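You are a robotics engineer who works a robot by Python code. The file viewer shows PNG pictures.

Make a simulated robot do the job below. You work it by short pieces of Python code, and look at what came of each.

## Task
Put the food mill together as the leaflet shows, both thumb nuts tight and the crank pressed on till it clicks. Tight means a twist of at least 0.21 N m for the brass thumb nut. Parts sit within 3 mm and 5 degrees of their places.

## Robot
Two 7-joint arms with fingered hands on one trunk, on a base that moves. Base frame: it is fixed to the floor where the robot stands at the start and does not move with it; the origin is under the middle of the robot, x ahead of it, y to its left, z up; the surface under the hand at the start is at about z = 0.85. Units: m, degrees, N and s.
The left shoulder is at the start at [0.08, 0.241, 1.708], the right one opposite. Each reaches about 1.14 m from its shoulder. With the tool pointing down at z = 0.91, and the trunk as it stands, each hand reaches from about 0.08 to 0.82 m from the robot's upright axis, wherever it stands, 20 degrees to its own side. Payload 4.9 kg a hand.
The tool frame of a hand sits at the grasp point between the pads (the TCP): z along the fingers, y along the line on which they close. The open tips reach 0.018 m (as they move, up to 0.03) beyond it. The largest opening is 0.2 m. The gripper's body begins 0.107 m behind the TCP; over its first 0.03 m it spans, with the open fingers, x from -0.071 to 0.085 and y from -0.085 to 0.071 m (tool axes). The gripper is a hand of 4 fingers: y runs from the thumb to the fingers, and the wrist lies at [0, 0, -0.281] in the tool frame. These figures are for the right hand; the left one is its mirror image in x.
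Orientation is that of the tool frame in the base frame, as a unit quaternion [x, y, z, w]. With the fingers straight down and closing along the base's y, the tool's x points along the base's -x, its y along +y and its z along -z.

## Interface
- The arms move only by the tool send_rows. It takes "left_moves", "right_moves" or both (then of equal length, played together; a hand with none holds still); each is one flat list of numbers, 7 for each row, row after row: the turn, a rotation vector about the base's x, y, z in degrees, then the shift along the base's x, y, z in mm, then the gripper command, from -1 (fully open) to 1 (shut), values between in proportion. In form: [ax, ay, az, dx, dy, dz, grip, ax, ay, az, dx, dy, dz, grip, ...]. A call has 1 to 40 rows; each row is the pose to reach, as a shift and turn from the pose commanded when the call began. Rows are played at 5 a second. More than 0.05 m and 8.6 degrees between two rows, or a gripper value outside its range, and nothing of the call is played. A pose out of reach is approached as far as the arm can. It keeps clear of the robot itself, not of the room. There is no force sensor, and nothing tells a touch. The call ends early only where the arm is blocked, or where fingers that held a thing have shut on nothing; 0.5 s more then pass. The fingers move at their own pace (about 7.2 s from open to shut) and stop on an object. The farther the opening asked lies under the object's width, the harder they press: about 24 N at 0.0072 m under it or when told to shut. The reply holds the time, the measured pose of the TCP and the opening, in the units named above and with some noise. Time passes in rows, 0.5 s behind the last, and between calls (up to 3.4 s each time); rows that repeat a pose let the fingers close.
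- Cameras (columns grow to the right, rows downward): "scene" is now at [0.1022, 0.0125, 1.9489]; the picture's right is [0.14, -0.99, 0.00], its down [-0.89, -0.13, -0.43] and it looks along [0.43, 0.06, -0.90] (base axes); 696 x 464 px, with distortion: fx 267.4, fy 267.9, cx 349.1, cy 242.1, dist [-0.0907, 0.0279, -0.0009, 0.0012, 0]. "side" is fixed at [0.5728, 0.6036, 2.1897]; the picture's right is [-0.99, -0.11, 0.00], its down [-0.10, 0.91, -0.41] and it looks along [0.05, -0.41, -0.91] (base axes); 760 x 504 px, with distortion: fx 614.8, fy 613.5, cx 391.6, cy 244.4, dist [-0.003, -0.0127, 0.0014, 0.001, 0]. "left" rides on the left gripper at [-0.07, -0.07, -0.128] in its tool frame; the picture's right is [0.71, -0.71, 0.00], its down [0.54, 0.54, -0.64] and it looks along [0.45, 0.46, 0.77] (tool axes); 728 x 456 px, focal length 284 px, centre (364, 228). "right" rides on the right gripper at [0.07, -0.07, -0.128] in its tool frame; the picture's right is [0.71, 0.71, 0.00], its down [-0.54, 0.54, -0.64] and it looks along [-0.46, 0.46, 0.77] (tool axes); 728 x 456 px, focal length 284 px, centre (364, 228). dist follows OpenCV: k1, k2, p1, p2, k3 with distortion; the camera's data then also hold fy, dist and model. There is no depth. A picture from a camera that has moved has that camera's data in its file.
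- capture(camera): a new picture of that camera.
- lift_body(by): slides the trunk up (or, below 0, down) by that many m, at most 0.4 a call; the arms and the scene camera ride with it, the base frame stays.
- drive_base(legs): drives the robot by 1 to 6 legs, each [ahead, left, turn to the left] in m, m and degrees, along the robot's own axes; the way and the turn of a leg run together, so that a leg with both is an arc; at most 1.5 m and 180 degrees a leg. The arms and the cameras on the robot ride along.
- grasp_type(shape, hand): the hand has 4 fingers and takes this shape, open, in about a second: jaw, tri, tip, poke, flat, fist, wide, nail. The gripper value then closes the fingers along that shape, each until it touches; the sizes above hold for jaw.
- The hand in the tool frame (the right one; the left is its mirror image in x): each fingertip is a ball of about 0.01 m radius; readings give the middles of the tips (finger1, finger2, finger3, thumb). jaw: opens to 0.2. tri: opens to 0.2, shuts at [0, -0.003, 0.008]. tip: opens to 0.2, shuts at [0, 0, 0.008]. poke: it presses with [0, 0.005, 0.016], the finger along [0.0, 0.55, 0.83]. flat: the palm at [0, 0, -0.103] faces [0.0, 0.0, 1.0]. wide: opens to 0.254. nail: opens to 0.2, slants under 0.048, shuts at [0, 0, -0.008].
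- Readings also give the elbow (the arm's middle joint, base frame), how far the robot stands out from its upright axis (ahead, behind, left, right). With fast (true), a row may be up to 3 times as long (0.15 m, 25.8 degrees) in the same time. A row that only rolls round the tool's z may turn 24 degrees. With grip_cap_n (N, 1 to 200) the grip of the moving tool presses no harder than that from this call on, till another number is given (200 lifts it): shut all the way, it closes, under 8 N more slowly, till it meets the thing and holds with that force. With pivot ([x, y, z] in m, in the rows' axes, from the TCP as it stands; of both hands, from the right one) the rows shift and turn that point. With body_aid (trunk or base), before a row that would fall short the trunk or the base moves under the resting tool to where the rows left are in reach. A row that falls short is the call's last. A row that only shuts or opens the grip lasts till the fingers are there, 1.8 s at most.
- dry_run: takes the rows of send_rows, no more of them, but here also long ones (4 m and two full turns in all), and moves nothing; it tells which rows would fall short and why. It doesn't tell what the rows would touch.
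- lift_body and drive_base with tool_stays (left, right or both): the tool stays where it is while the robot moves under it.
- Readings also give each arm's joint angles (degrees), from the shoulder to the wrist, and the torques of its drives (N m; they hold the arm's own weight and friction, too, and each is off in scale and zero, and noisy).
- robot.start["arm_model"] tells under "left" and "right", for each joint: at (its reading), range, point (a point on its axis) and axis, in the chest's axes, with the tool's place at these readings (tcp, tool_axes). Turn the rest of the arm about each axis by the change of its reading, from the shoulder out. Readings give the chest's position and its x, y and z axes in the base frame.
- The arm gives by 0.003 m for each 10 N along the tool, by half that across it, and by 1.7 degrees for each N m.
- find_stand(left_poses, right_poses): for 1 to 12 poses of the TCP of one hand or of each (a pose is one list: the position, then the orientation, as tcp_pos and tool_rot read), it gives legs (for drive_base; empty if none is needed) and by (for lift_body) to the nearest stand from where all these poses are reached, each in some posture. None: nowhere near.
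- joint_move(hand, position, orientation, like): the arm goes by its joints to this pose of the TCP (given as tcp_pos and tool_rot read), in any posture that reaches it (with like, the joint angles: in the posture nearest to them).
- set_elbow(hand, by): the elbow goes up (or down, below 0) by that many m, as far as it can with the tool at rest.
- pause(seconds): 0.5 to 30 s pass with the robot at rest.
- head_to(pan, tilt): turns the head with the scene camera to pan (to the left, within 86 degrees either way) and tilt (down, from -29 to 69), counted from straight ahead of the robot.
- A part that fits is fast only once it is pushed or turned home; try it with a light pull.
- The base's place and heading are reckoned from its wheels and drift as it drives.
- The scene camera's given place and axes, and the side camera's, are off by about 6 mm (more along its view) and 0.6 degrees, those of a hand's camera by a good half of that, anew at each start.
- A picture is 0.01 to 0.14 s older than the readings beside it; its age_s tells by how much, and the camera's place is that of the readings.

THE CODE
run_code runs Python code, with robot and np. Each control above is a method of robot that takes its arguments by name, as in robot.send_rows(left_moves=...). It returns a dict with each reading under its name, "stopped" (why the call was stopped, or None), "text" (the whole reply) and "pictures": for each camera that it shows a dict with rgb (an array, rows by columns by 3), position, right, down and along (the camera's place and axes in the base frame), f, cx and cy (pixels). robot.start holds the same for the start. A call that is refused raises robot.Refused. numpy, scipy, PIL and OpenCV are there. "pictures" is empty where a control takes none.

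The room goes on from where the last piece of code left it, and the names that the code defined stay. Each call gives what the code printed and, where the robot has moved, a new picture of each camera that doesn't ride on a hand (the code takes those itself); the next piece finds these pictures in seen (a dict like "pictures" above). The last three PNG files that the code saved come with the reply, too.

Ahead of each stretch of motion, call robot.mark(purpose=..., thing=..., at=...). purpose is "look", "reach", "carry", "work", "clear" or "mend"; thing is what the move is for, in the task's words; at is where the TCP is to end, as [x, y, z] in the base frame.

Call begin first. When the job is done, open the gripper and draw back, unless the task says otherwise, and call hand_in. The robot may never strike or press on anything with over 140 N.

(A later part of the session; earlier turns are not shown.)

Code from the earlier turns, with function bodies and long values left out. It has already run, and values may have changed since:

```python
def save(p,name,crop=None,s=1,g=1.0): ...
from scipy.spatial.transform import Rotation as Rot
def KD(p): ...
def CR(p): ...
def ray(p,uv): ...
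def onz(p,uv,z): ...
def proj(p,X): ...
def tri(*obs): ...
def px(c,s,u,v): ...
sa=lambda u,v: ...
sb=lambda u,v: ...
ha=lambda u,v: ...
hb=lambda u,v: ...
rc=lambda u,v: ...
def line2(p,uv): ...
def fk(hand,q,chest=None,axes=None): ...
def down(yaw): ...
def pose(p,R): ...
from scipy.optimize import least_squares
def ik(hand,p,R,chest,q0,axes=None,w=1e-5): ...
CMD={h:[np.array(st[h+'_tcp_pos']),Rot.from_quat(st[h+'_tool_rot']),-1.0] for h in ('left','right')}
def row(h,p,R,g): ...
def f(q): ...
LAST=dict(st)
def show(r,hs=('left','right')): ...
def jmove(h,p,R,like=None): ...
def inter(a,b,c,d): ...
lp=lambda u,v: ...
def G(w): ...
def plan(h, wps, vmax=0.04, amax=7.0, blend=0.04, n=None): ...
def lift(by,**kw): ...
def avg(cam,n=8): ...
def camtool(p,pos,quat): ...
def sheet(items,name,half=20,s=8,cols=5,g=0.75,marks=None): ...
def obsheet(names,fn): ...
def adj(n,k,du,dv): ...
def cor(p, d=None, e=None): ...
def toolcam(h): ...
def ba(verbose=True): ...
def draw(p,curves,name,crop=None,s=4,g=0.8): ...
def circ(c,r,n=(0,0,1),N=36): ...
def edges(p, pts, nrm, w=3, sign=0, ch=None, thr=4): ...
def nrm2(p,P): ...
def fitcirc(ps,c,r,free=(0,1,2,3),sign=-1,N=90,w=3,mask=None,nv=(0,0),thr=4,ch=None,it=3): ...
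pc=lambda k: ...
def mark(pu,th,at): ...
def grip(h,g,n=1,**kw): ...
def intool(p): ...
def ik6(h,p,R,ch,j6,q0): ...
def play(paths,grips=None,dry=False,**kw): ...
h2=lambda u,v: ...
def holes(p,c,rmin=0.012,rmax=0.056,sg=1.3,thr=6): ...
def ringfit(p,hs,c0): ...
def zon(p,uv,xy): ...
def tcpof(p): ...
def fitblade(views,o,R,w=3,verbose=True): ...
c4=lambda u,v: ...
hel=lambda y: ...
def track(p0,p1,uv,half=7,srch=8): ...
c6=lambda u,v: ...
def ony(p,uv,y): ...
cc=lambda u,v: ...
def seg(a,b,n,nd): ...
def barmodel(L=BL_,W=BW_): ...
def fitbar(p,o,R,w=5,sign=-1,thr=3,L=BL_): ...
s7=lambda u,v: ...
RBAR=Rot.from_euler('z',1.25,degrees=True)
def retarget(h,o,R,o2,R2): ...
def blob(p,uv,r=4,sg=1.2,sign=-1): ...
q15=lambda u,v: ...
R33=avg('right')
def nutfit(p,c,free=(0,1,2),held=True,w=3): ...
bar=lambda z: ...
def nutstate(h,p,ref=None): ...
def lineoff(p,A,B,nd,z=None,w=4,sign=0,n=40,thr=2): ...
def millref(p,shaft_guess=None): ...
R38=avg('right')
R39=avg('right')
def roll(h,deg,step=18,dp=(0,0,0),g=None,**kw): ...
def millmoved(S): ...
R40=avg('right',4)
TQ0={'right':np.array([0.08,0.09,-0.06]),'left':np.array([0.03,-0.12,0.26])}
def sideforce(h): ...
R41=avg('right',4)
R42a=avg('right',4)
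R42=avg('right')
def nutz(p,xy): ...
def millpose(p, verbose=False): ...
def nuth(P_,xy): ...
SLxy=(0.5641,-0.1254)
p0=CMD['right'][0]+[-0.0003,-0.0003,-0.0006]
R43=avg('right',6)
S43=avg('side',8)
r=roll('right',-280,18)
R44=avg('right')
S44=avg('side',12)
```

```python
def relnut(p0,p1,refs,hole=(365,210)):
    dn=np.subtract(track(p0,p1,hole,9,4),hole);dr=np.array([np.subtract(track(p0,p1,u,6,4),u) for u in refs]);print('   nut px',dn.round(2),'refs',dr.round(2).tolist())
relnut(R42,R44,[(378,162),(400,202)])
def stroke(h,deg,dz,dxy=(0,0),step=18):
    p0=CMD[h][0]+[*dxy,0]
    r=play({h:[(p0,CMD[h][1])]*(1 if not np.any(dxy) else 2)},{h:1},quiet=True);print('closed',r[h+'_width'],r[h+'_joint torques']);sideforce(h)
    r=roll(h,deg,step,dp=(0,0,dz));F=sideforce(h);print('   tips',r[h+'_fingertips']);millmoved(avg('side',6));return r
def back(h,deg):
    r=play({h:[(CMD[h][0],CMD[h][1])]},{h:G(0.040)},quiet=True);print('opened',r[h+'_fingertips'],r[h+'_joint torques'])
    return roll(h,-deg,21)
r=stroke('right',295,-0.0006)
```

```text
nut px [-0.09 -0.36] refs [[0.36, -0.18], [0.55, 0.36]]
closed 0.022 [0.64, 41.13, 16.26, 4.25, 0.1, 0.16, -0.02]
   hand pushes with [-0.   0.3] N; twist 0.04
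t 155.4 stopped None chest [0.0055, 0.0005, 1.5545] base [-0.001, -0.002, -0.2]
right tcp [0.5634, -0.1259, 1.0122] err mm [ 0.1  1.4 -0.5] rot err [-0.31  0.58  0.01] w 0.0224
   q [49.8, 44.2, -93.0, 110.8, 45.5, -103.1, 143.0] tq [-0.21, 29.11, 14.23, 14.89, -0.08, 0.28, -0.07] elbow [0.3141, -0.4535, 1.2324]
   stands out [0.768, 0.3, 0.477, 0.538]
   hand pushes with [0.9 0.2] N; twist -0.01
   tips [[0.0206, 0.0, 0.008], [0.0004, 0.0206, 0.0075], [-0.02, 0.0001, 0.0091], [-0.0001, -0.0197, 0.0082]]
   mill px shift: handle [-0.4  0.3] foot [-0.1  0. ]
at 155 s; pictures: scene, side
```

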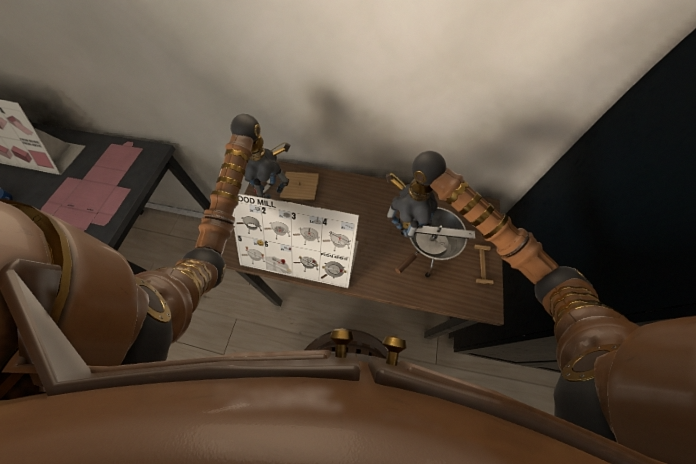

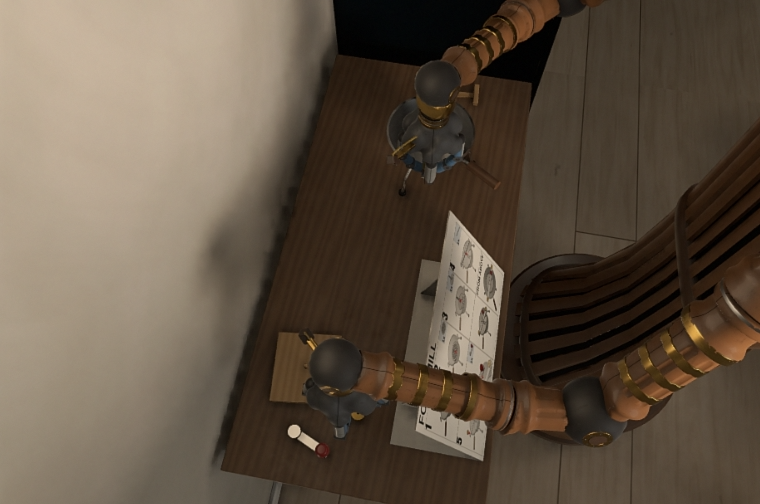

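```python
r=back('right',260)
R45=avg('right');S45=avg('side',12);save(R45,'b.png',(300,140,430,260),8,0.7);nuth(R45,SLxy);print(np.round(blob(S45,(428.6,165.2),1.5,0.8),2))
r=play({'right':[(CMD['right'][0],CMD['right'][1])]},{'right':1},quiet=True,grip_cap_n=5);print('closed',r['clock'],r['right_width'],r['right_fingertips'])
```

```text
opened [[0.0293, -0.0001, 0.0077], [-0.0001, 0.0293, 0.008], [-0.0299, -0.001, 0.0088], [-0.0004, -0.0292, 0.0076]] [0.5, 27.98, 13.82, 14.09, 0.15, 0.13, -0.05]
t 160.0 stopped None chest [0.0055, -0.0005, 1.5525] base [-0.0011, -0.002, -0.2]
right tcp [0.5608, -0.1257, 1.0117] err mm [-2.5  1.6 -1. ] rot err [0.23 0.57 0.16] w 0.0406
   q [35.8, 86.4, -122.5, 111.1, 73.6, -61.4, -93.7] tq [1.07, 43.3, 18.23, 0.98, -1.69, 0.06, -0.17] elbow [0.4614, -0.4709, 1.5042]
   stands out [0.768, 0.3, 0.476, 0.559]
  circ [ 0.5674 -0.1254  1.012   0.003   0.      0.    ] n [24] mad 0.1
   nut top [ 0.5663 -0.1239  1.0094] px [350.81 204.3 ] true tcp [ 0.5588 -0.1261  1.0128]
[427.1 164.2]
closed 162.1 0.0251 [[0.0148, 0.0074, 0.0099], [-0.0007, 0.012, 0.0081], [-0.0213, 0.001, 0.0077], [-0.0002, -0.0311, 0.0083]]
at 162 s; pictures: scene, side, b.png
```

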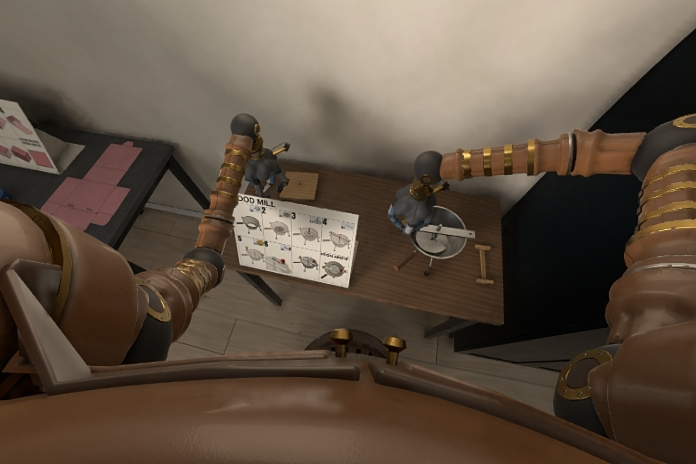

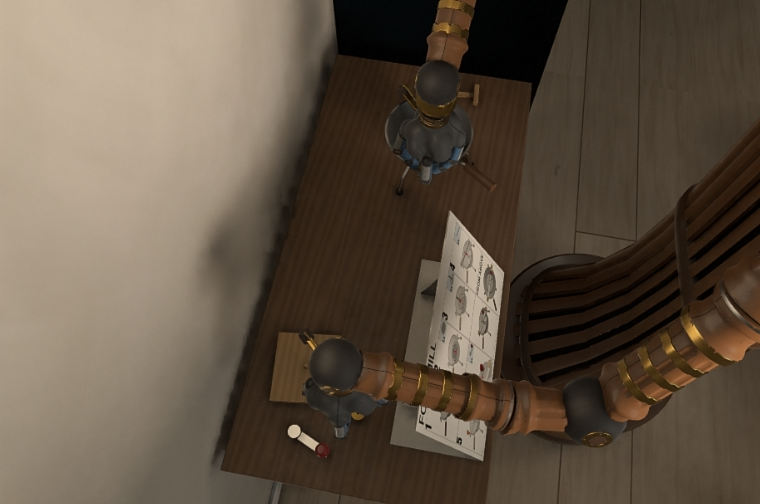

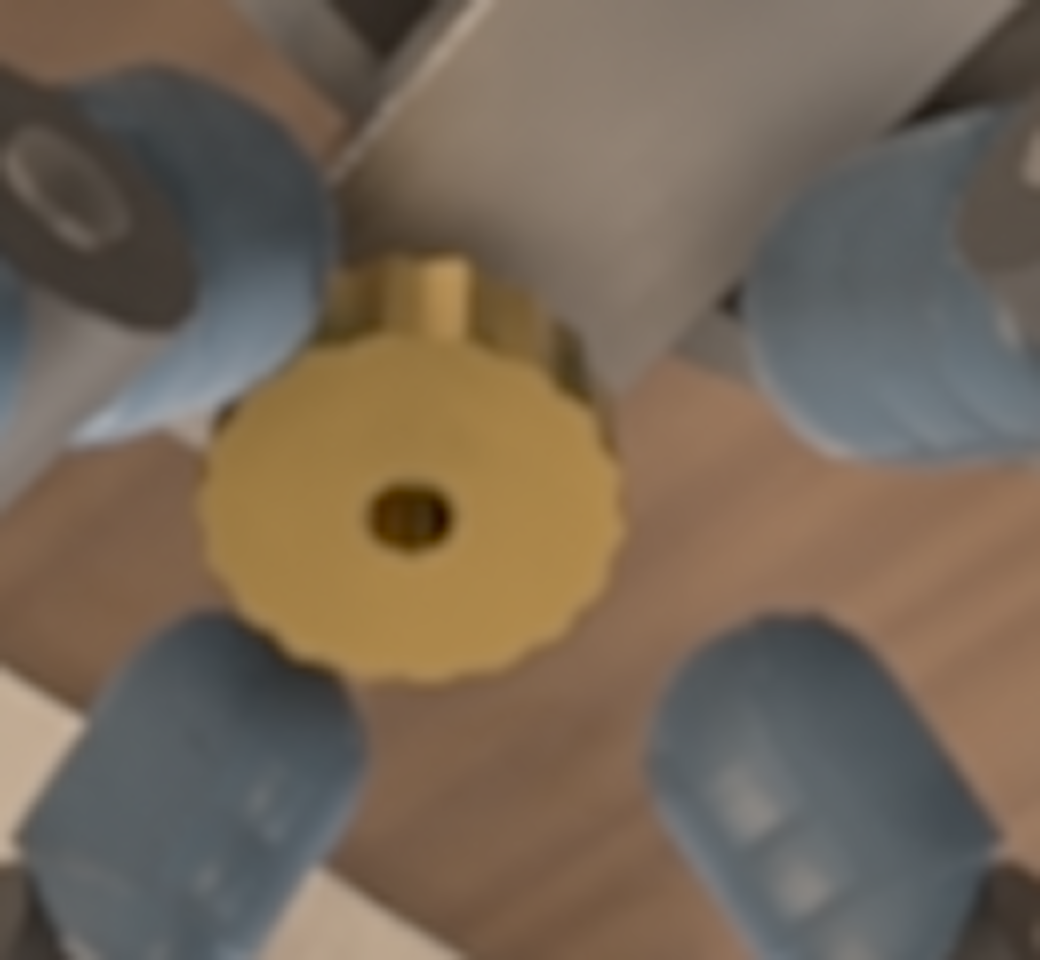

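```python
mark('mend','thumb nut',CMD['right'][0]+[0.008,0,0.003])
p0,R0_=CMD['right'][0].copy(),CMD['right'][1]
Rz=lambda a:Rot.from_euler('z',a,degrees=True)
r=play({'right':[(p0,R0_),(p0+[0,0,0.001],R0_*Rz(8)),(p0+[0,0,0.003],R0_*Rz(16)),(p0+[0,0,0.005],R0_*Rz(20))]},{'right':G(0.046)});print(r['right_fingertips']);sideforce('right')
R46=avg('right');S46=avg('side',12);save(R46,'a.png',None,2);millmoved(S46)
save(S46,'b.png',(375,70,515,205),7,0.55)
```

```text
t 164.1 stopped None chest [0.0073, 0.0008, 1.5539] base [-0.001, -0.002, -0.2]
right tcp [0.5646, -0.1265, 1.0183] err mm [1.3 0.8 0.6] rot err [ 0.21  0.21 -0.15] w 0.0447
   q [37.2, 84.8, -120.5, 111.6, 72.2, -63.9, -73.8] tq [0.51, 39.11, 16.83, 4.31, 0.16, 0.04, -0.07] elbow [0.4576, -0.4813, 1.4906]
   stands out [0.768, 0.3, 0.476, 0.565]
[[0.0325, -0.0008, 0.0078], [0.0002, 0.0335, 0.0087], [-0.0314, 0.0, 0.0077], [-0.0007, -0.0333, 0.0082]]
   hand pushes with [-0.3 -0.1] N; twist -0.01
   mill px shift: handle [-4.4  2.5] foot [-3.4 -0.6]
at 164 s; pictures: scene, side, a.png, b.png
```

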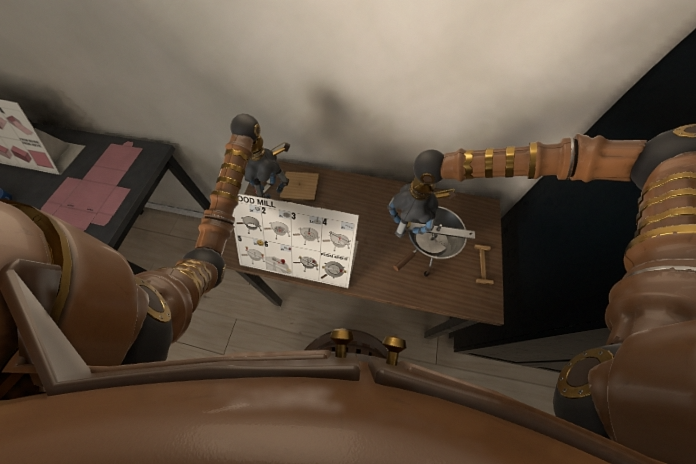

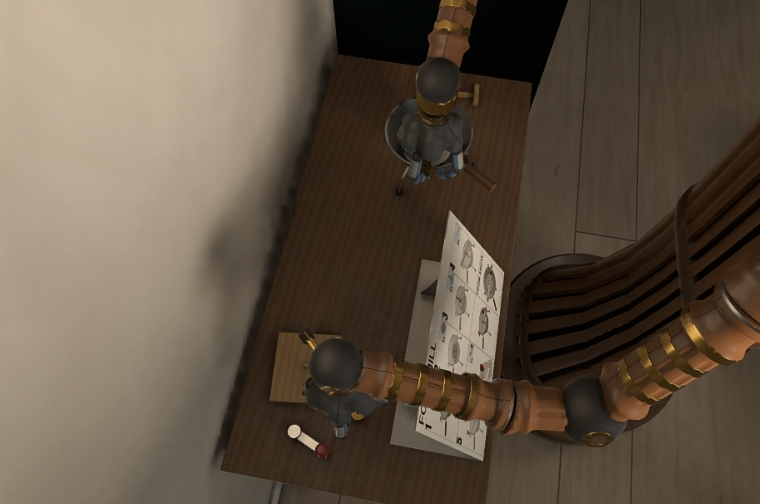

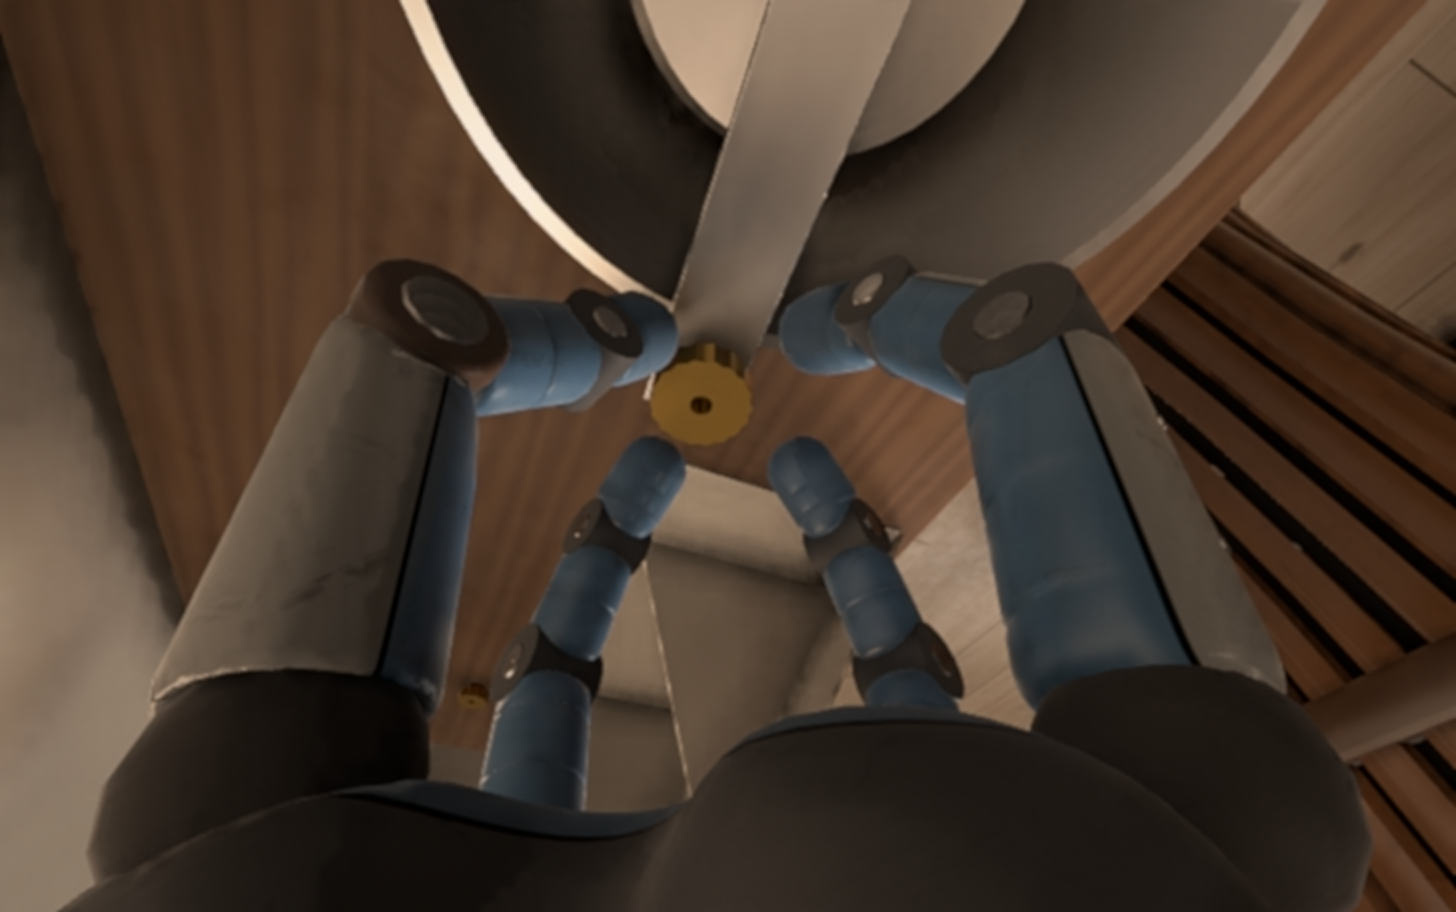

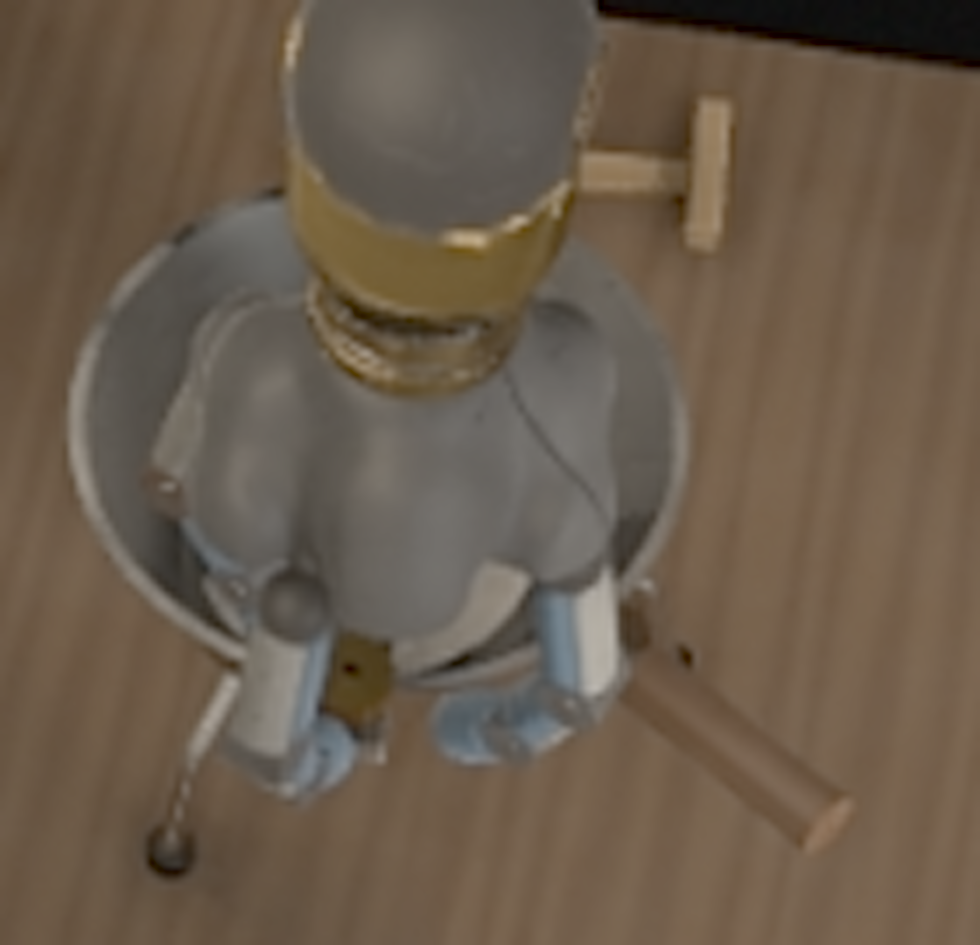

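```python
MILL=np.array([0.5716,-0.2375,-0.8])
def millfit(ps,m0,w=4,span=0.10):
    m=np.array(m0,float);ps=[cor(p) for p in ps]
    rim=circ([0,0,0.9857],0.1037,N=180);Ls=[np.linspace([s*0.0141,-span,0.9937],[s*0.0141,span,0.9937],60) for s in(-1,1)]
    T=lambda m,P:Rz(m[2]).apply(P)+[m[0],m[1],0]
    for it in range(3):
        E=[];ww=w if it==0 else 2.2
        for q in ps:
            n=nrm2(q,T(m,rim));uv,ok=edges(q,T(m,rim),n,ww,-1);E.append((q,rim,uv,ok,n))
            if q['cam']=='scene':continue
            for P in Ls:
                a=proj(q,T(m,P));t=a[-1]-a[0];n=np.tile(np.array([t[1],-t[0]])/np.linalg.norm(t),(60,1));uv,ok=edges(q,T(m,P),n,ww,0);E.append((q,P,uv,ok,n))
        s=least_squares(lambda m:np.concatenate([((proj(q,T(m,P))-uv)*n).sum(1)[ok] for q,P,uv,ok,n in E]),m,loss='cauchy',f_scale=0.5,x_scale=[1e-3,1e-3,0.5]);m=s.x
    print('mill',m,'studs',T(m,[[0,0.1123,1],[0,-0.1123,1]])[:,:2].round(4).tolist(),'mad',np.median(np.abs(s.fun)).round(2),len(s.fun));return m,[T(m,rim)]+[T(m,P) for P in Ls]
m,cv=millfit([R44],[0.5668,-0.2378,1.3])
MILL,cv=millfit([R46],MILL)
draw(R46,cv,'a.png',(190,0,670,240),3)
def holepx(q,X):
    u=blob(q,proj(q,X)[0],6,2.5);x=fitcirc([q],onz(q,u,X[2]),0.003,free=(0,1),sign=1,N=24,w=2.5,ch=[.5,.5,0]);return proj(q,x[:3])[0]
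stud=lambda m,s:m[:2]+Rz(m[2]).apply([0,s*0.1123,0])[:2]
q=cor(R46);u=holepx(q,[*stud(MILL,1),1.012]);print(zon(q,u,stud(MILL,1)),tri((q,u),(cor(S46),blob(S46,px((375,70),7,350,668),1.5,0.8))),tcpof(R46)[0],CMD['right'][0])
```

```text
mill [ 0.5684 -0.2396  1.6163] studs [[0.5653, -0.1273], [0.5716, -0.3518]] mad 0.37 151
mill [ 0.5701 -0.2363 -1.9857] studs [[0.574, -0.124], [0.5662, -0.3485]] mad 0.3 97
  circ [ 0.5721 -0.1241  1.012   0.003   0.      0.    ] n [24] mad 0.1
[ 0.5722 -0.1245  1.0126] (array([ 0.5722, -0.1249,  1.0132]), [np.float64(0.1), np.float64(0.1)]) [ 0.564  -0.1243  1.0183] [ 0.5633 -0.1273  1.0177]
at 164 s; pictures: a.png
```

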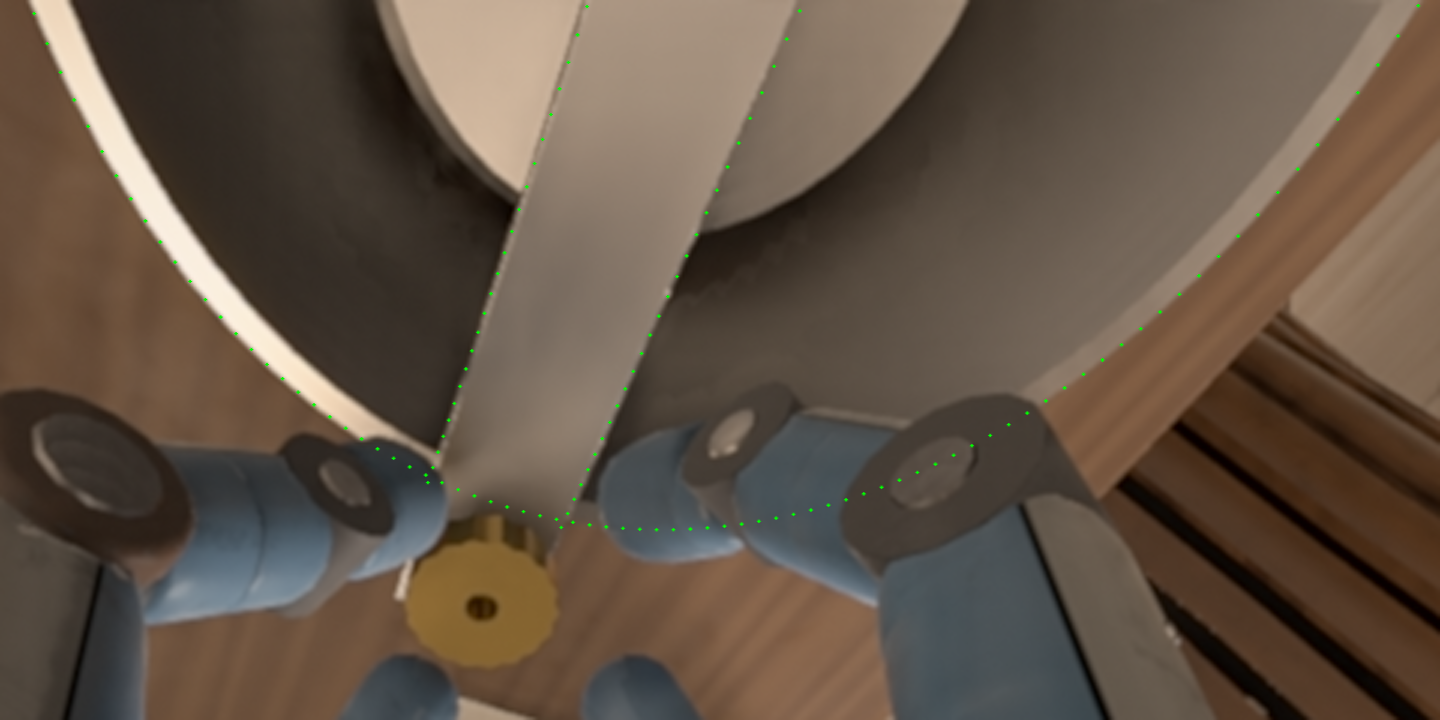

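```python
S31=S46
def millmoved(S):
    print('   mill px shift: handle',np.subtract(track(S31,S,(492,187),6,8),(492,187)).round(1),'foot',np.subtract(track(S31,S,(399,191),6,8),(399,191)).round(1))
pn=np.array([0.5716,-0.1268,1.0152]);mark('work','thumb nut',pn)
Rc=CMD['right'][1]
r=play({'right':[((CMD['right'][0]+pn)/2,Rc),(pn,Rc),(pn,Rc),(pn,Rc)]},{'right':[G(0.046),G(0.04),1,1]},grip_cap_n=6);print(r['right_fingertips']);sideforce('right')
R47=avg('right',4);save(R47,'a.png',(300,140,430,260),6,0.7)
r=roll('right',120,17);sideforce('right');print(r['right_fingertips']);millmoved(avg('side',6))
R48=avg('right',4);save(R48,'b.png',(300,140,430,260),6,0.7)
```

```text
t 166.4 stopped None chest [0.0076, 0.0009, 1.5539] base [-0.001, -0.002, -0.2]
right tcp [0.5719, -0.1259, 1.0145] err mm [ 0.3  0.9 -0.7] rot err [0.21 0.21 0.01] w 0.0219
   q [36.9, 84.5, -120.3, 110.3, 72.5, -63.7, -74.9] tq [0.84, 39.35, 16.01, 5.69, 0.42, -0.03, -0.07] elbow [0.4563, -0.4754, 1.4896]
   stands out [0.768, 0.3, 0.477, 0.563]
[[0.0213, -0.0001, 0.009], [-0.0001, 0.0218, 0.0096], [-0.0222, 0.0001, 0.0091], [-0.0002, -0.0221, 0.0091]]
   hand pushes with [-1.4 -0.2] N; twist -0.01
t 168.6 stopped None chest [0.0069, 0.0008, 1.5539] base [-0.001, -0.002, -0.2]
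right tcp [0.5721, -0.1257, 1.0142] err mm [ 0.5  1.1 -1. ] rot err [-0.21  0.   -0.05] w 0.0212
   q [43.9, 69.2, -108.9, 110.3, 63.0, -80.6, 38.4] tq [1.09, 37.38, 18.07, 7.66, -0.23, -0.03, -0.08] elbow [0.4079, -0.5003, 1.3848]
   stands out [0.768, 0.3, 0.476, 0.57]
   hand pushes with [ 0.9 -0.7] N; twist -0.02
[[0.0213, -0.0001, 0.009], [-0.0001, 0.0218, 0.0096], [-0.0206, -0.0005, 0.0084], [0.0004, -0.021, 0.0093]]
   mill px shift: handle [0. 0.] foot [0. 0.]
at 169 s; pictures: scene, side, a.png, b.png
```

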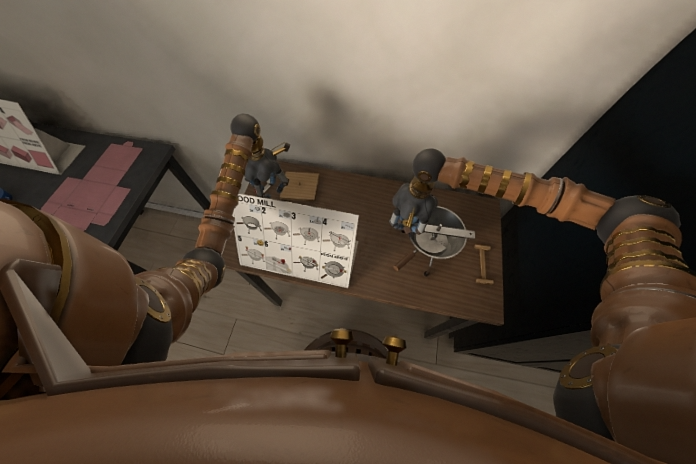

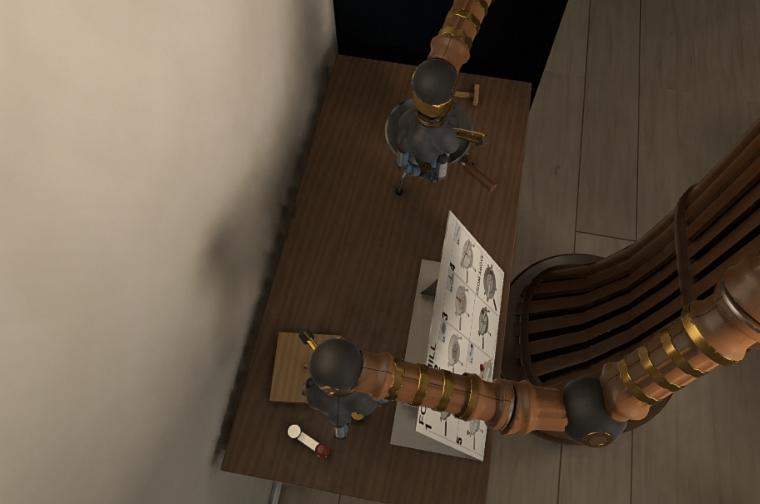

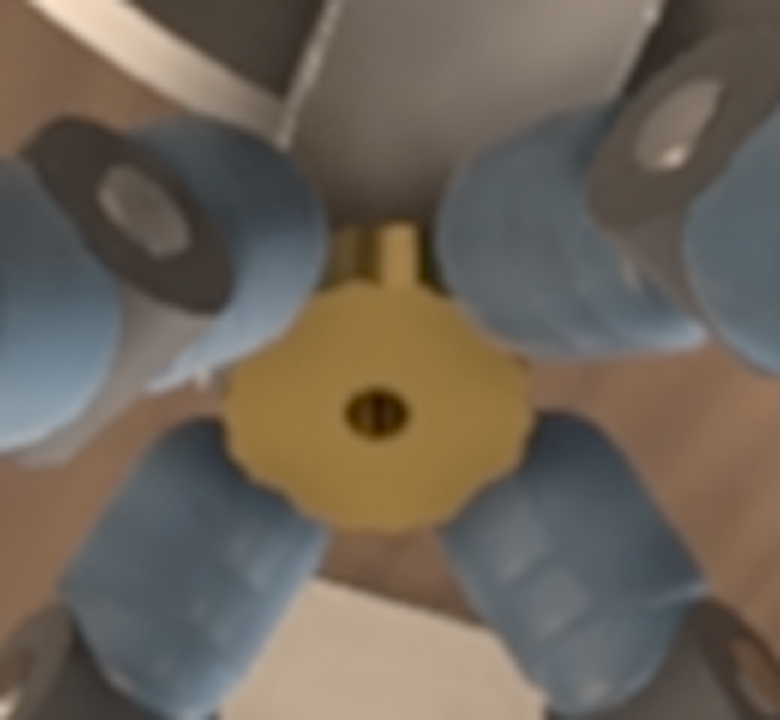

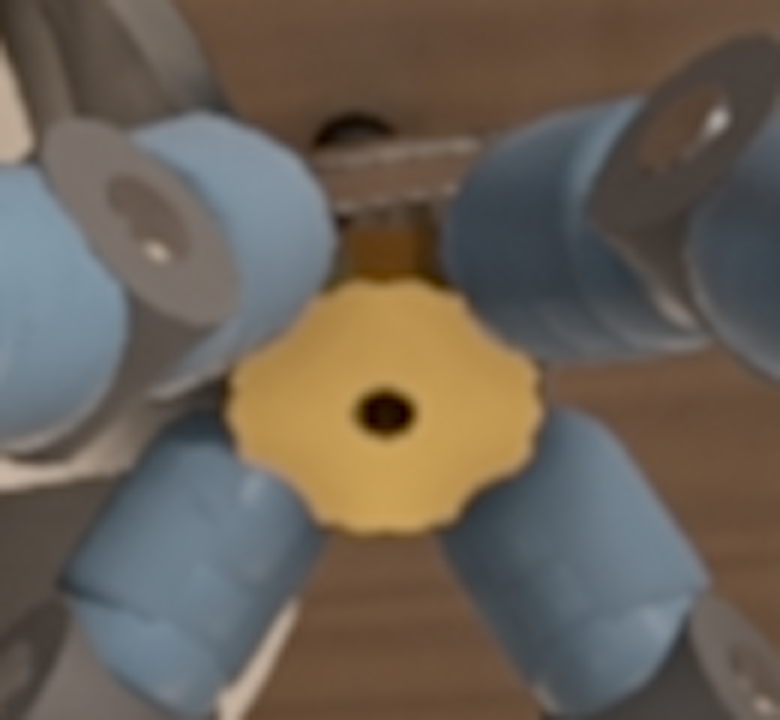

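```python
def knurl(p,held=True,Ns=(18,)):
    t=intool(p);u=holepx(t,[0,0,0.0035]);c=onz(t,u,0.0035)
    P=circ(c,0.015,N=240);n=nrm2(t,P);uv,ok=edges(t,P,n,2.5,-1,[1,1,-2],3)
    X=np.array([onz(t,w,0.0035) for w in uv])-c;rr=np.linalg.norm(X[:,:2],axis=1);rt=np.array(t['right']);a=np.arctan2(X[:,1],X[:,0])-np.arctan2(rt[1],rt[0])
    if held: ok&=(np.degrees(a)%90<22)|(np.degrees(a)%90>68)
    out=[]
    for N in Ns:
        A=np.c_[np.ones_like(a),np.cos(a),np.sin(a),np.cos(2*a),np.sin(2*a),np.cos(N*a),np.sin(N*a)]
        k=least_squares(lambda k:(A@k-rr*1000)[ok],np.r_[15,np.zeros(6)],loss='soft_l1',f_scale=0.2).x
        out.append((N,round(float(np.hypot(k[5],k[6])),2),round(float(np.degrees(np.arctan2(k[6],k[5]))/N),1)))
    print('   knurl (N,amp,phase deg)',out,'hole',u.round(1));return out[0][2]
knurl(R33,False,(16,17,18,19,20,22,24))
knurl(R47);knurl(R48)
r=roll('right',120,17);sideforce('right');print(r['right_fingertips']);millmoved(avg('side',6))
R49=avg('right',4);knurl(R49)
```

```text
circ [ 0.0025 -0.0006  0.0035  0.003   0.      0.    ] n [24] mad 0.27
   knurl (N,amp,phase deg) [(16, 0.03, -5.4), (17, 0.01, -2.7), (18, 0.14, 3.3), (19, 0.01, 9.5), (20, 0.03, -6.0), (22, 0.01, -2.7), (24, 0.01, 2.3)] hole [365.9 205.3]
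  circ [-0.0006 -0.0004  0.0035  0.003   0.      0.    ] n [24] mad 0.01
   knurl (N,amp,phase deg) [(18, 0.18, 2.7)] hole [362.3 208.6]
  circ [-0.0001  0.0002  0.0035  0.003   0.      0.    ] n [24] mad 0.21
   knurl (N,amp,phase deg) [(18, 0.13, -0.4)] hole [363.7 208.6]
t 170.7 stopped None chest [0.0072, 0.002, 1.5536] base [-0.001, -0.002, -0.2]
right tcp [0.573, -0.1248, 1.0149] err mm [ 1.4  2.  -0.3] rot err [ 0.04  0.59 -0.22] w 0.0212
   q [48.9, 46.8, -93.4, 109.8, 47.9, -101.0, 144.3] tq [2.31, 30.44, 14.35, 13.15, 0.21, -0.83, -0.03] elbow [0.3259, -0.4592, 1.2468]
   stands out [0.768, 0.3, 0.477, 0.544]
   hand pushes with [-2.1 -2.5] N; twist 0.03
[[0.0213, -0.0001, 0.009], [0.0005, 0.0208, 0.0087], [-0.0206, -0.0005, 0.0084], [0.0004, -0.021, 0.0093]]
   mill px shift: handle [-0.3  0. ] foot [-0.1 -0.4]
  circ [ 0.0002 -0.0002  0.0035  0.003   0.      0.    ] n [24] mad 0.09
   knurl (N,amp,phase deg) [(18, 0.17, -1.5)] hole [363.5 207.9]
at 171 s; pictures: scene, side
```

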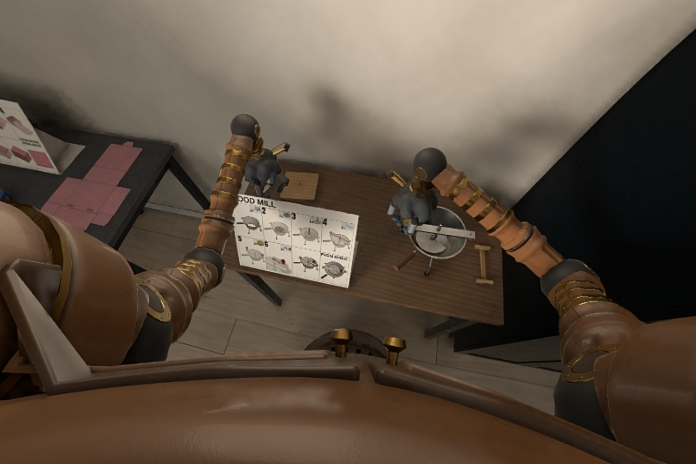

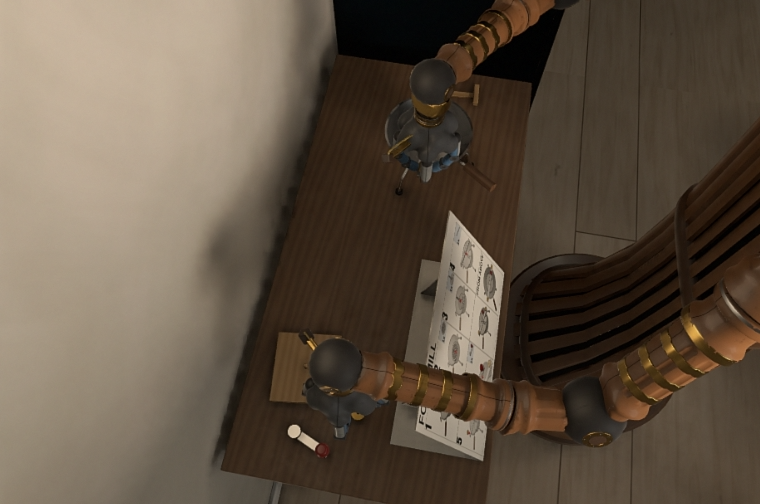

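```python
def back(h,deg,pend=None,up=0.004):
    p0,R0_=CMD[h][0].copy(),CMD[h][1];pend=p0 if pend is None else np.array(pend)
    r=play({h:[(p0,R0_)]},{h:G(0.042)},quiet=True)
    n=int(np.ceil(abs(deg)/21));a=np.linspace(0,-deg,n+1)[1:];ph=p0+[0,0,up]
    path=[(ph,R0_)]+[(ph,R0_*Rz(x)) for x in a]+[(pend,R0_*Rz(-deg))]
    return play({h:path})
def centre(h,P_,zt):
    q=cor(P_);tp,tR=tcpof(P_);u=holepx(q,[*tp[:2],zt]);X=onz(q,u,zt);print('   nut - tcp mm',(1000*(X-tp)).round(1),'tcp',tp);return X-tp,u
r=back('right',240)
R50=avg('right');S50=avg('side',12);d,u=centre('right',R50,1.012);print(tri((cor(R50),u),(cor(S50),blob(S50,proj(cor(S50),[0.5725,-0.125,1.012])[0],1.5,0.8))))
save(R50,'a.png',(300,140,430,260),8,0.7);MILL,cv=millfit([R50],MILL);print(zon(cor(R50),u,stud(MILL,1)));millmoved(S50)
```

```text
t 175.2 stopped None chest [0.0066, 0.0, 1.5532] base [-0.001, -0.002, -0.2]
right tcp [0.5715, -0.1256, 1.0164] err mm [-0.1  1.2  1.2] rot err [0.37 0.18 0.27] w 0.0411
   q [36.9, 84.6, -120.4, 110.4, 72.7, -63.5, -75.2] tq [0.48, 39.28, 16.89, 4.51, -0.05, 0.05, -0.04] elbow [0.4529, -0.478, 1.4935]
   stands out [0.768, 0.3, 0.476, 0.563]
  circ [ 0.5734 -0.1256  1.012   0.003   0.      0.    ] n [24] mad 0.1
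   nut - tcp mm [ 2.1 -0.6 -2.8] tcp [ 0.5713 -0.125   1.0148]
(array([ 0.5728, -0.1232,  1.0086]), [np.float64(0.2), np.float64(0.2)])
mill [ 0.5718 -0.2377 -1.3697] studs [[0.5745, -0.1254], [0.5691, -0.35]] mad 0.48 99
[ 0.5734 -0.1258  1.0123]
   mill px shift: handle [-0.4  0.2] foot [-0.1 -0.3]
at 175 s; pictures: scene, side, a.png
```

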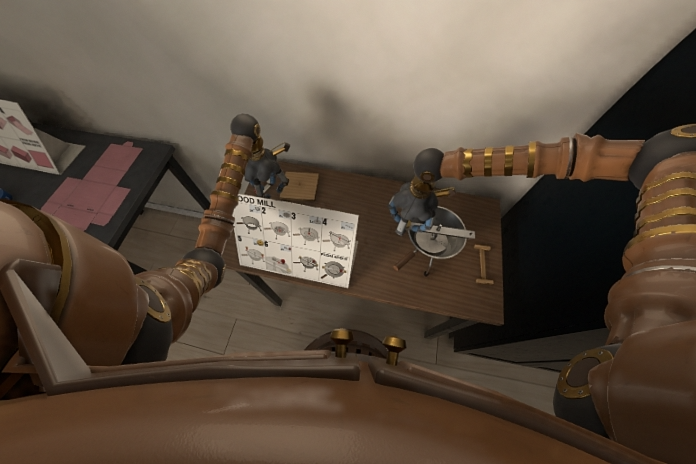

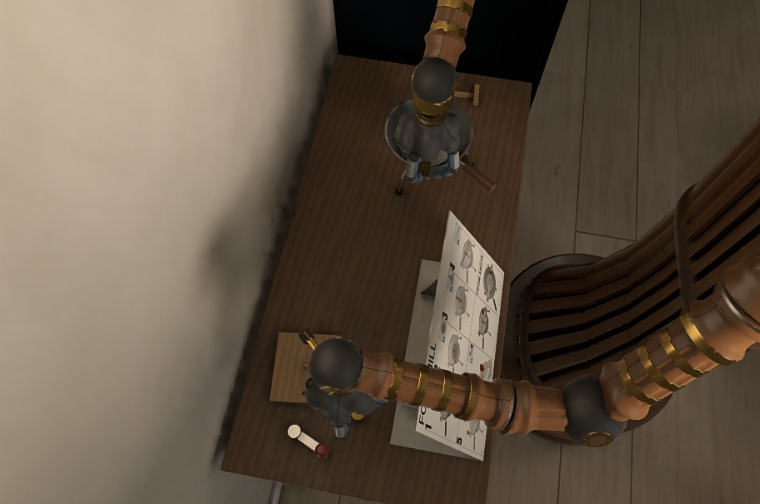

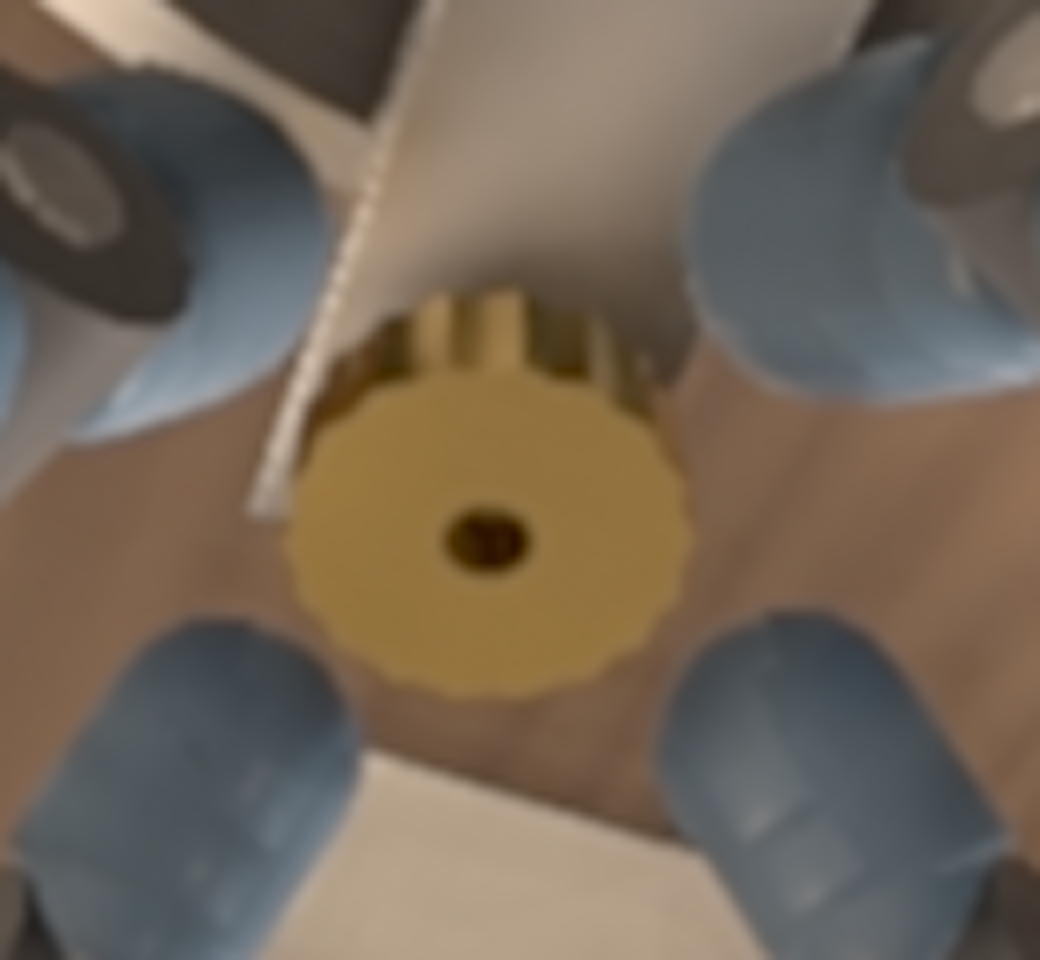

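```python
def twist(h): return LAST[h+'_joint torques'][6]-TQ0[h][2]
def stroke(h,parts,dxy=(0,0),dz=0,cap=6):
    p0=CMD[h][0]+[*dxy,0]
    r=play({h:[(p0,CMD[h][1])]*(1 if not np.any(dxy) else 2)},{h:1},quiet=True,grip_cap_n=cap);print('closed',r[h+'_width']);sideforce(h);knurl(avg(h,3))
    for a in parts:
        r=roll(h,a,17,dp=(0,0,dz*a/sum(parts)));sideforce(h);millmoved(avg('side',4));knurl(avg(h,3))
        if abs(twist(h))>0.09: print('RESISTS');break
    return r
r=stroke('right',[120,120],(0.0009,0))
```

```text
closed 0.0216
   hand pushes with [1.3 0.1] N; twist 0.03
  circ [ 0.0001 -0.0008  0.0035  0.003   0.      0.    ] n [24] mad 0.1
   knurl (N,amp,phase deg) [(18, 0.12, -0.9)] hole [362.7 207.5]
t 179.0 stopped None chest [0.0063, 0.0003, 1.5532] base [-0.001, -0.002, -0.2]
right tcp [0.5725, -0.1254, 1.0152] err mm [0.  1.4 0. ] rot err [ 0.19 -0.22 -0.21] w 0.0231
   q [43.9, 69.1, -108.8, 110.3, 63.0, -80.6, 38.2] tq [2.52, 38.3, 17.06, 7.24, -0.72, -0.37, -0.06] elbow [0.4062, -0.502, 1.3799]
   stands out [0.768, 0.3, 0.477, 0.57]
   hand pushes with [ 2.2 -2.4] N; twist 0.0
   mill px shift: handle [-0.5  0.3] foot [-0.2 -0.3]
  circ [ 0.0003 -0.0007  0.0035  0.003   0.      0.    ] n [24] mad 0.26
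   knurl (N,amp,phase deg) [(18, 0.13, 0.5)] hole [363.  207.3]
t 181.2 stopped None chest [0.0064, 0.0004, 1.5529] base [-0.001, -0.002, -0.2]
right tcp [0.5726, -0.1259, 1.015] err mm [ 0.1  0.9 -0.2] rot err [-0.3   0.35 -0.22] w 0.0223
   q [48.7, 46.8, -93.4, 109.9, 47.5, -101.2, 144.4] tq [1.16, 29.65, 13.75, 14.07, 1.13, -0.49, -0.06] elbow [0.3275, -0.4565, 1.2428]
   stands out [0.768, 0.3, 0.477, 0.544]
   hand pushes with [-4.3  0.3] N; twist 0.0
   mill px shift: handle [-0.5  0.3] foot [-0.2 -0.3]
  circ [ 0.0006 -0.0012  0.0035  0.003   0.      0.    ] n [24] mad 0.1
   knurl (N,amp,phase deg) [(18, 0.1, 2.2)] hole [362.8 206.5]
at 181 s; pictures: scene, side
```

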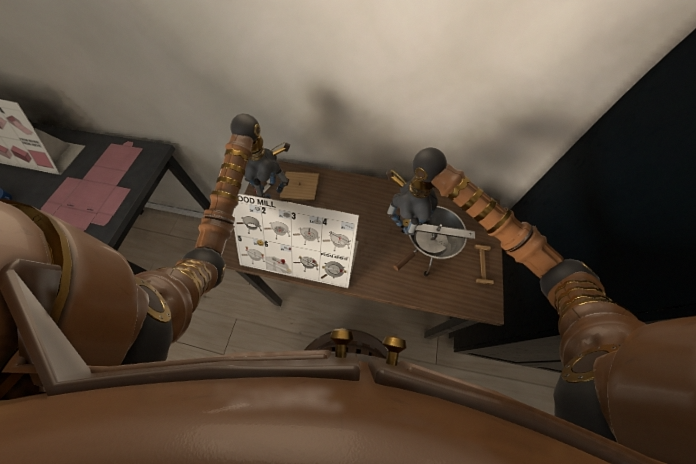

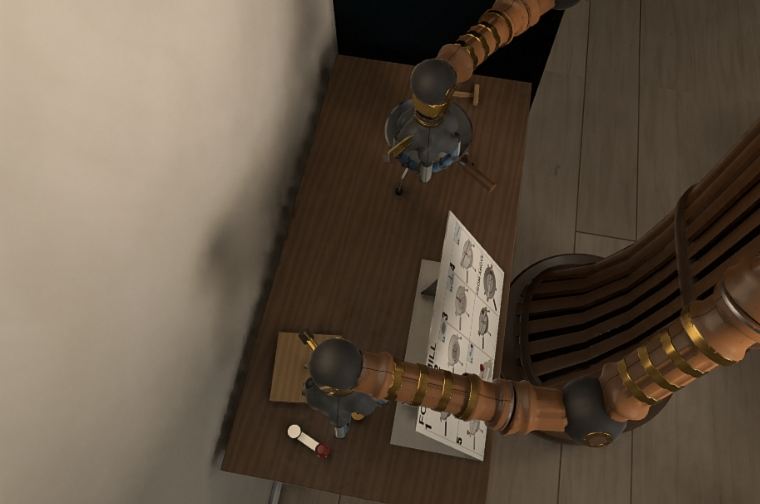

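```python
r=back('right',240,CMD['right'][0]+[0.0006,0.0006,-0.0003])
R51=avg('right');S51=avg('side',12);d,u=centre('right',R51,1.0105);save(R51,'a.png',(300,140,430,260),8,0.7)
relnut(R50,R51,[(333,201),(345,155)],hole=(361,207))
r=stroke('right',[80,80,80])
```

```text
t 185.6 stopped None chest [0.007, 0.0015, 1.5549] base [-0.001, -0.002, -0.2]
right tcp [0.5726, -0.1255, 1.0143] err mm [-0.5  0.7 -0.6] rot err [-0.01  0.35  0.52] w 0.0427
   q [36.8, 84.1, -120.1, 109.8, 72.7, -64.2, -75.8] tq [1.06, 39.57, 17.07, 4.92, -0.06, 0.03, -0.04] elbow [0.4515, -0.4797, 1.488]
   stands out [0.768, 0.3, 0.476, 0.562]
  circ [ 0.5741 -0.1244  1.0105  0.003   0.      0.    ] n [24] mad 0.09
   nut - tcp mm [ 0.3  0.3 -4.2] tcp [ 0.5739 -0.1247  1.0147]
   nut px [2.45 0.55] refs [[1.64, 1.55], [2.45, 1.45]]
closed 0.0233
   hand pushes with [ 1.8 -0.6] N; twist 0.03
  circ [ 0.0002 -0.0009  0.0035  0.003   0.      0.    ] n [24] mad 0.05
   knurl (N,amp,phase deg) [(18, 0.12, 2.9)] hole [362.7 207.2]
t 188.7 stopped None chest [0.0073, 0.0002, 1.5534] base [-0.001, -0.002, -0.2]
right tcp [0.5735, -0.125, 1.0138] err mm [ 0.4  1.2 -1.1] rot err [ 0.36 -0.02  0.02] w 0.0245
   q [41.5, 75.1, -113.0, 110.1, 66.8, -74.2, 0.9] tq [0.53, 40.24, 18.96, 6.85, -0.35, -0.03, -0.06] elbow [0.4253, -0.4981, 1.4216]
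   stands out [0.768, 0.3, 0.476, 0.573]
   hand pushes with [ 1.4 -0.8] N; twist 0.0
   mill px shift: handle [-0.6  0.3] foot [-0.5 -0.2]
  circ [ 0.0003 -0.0008  0.0035  0.003   0.      0.    ] n [24] mad 0.3
   knurl (N,amp,phase deg) [(18, 0.11, 2.5)] hole [362.8 207.2]
t 190.8 stopped None chest [0.0074, 0.0002, 1.5536] base [-0.001, -0.002, -0.2]
right tcp [0.5745, -0.1247, 1.0124] err mm [ 1.4  1.5 -2.5] rot err [ 0.02 -0.24  0.25] w 0.0243
   q [45.8, 62.5, -104.3, 110.0, 58.7, -87.1, 74.3] tq [1.27, 34.78, 17.2, 11.91, 0.88, -0.24, 0.12] elbow [0.384, -0.4952, 1.3378]
   stands out [0.768, 0.3, 0.476, 0.572]
   hand pushes with [-3.1 -0. ] N; twist 0.18
   mill px shift: handle [-1.3  1.2] foot [-0.9 -0.1]
  circ [ 0.0007 -0.0009  0.0035  0.003   0.      0.    ] n [24] mad 0.25
   knurl (N,amp,phase deg) [(18, 0.15, -6.4)] hole [363.2 206.7]
RESISTS
at 191 s; pictures: scene, side, a.png
```

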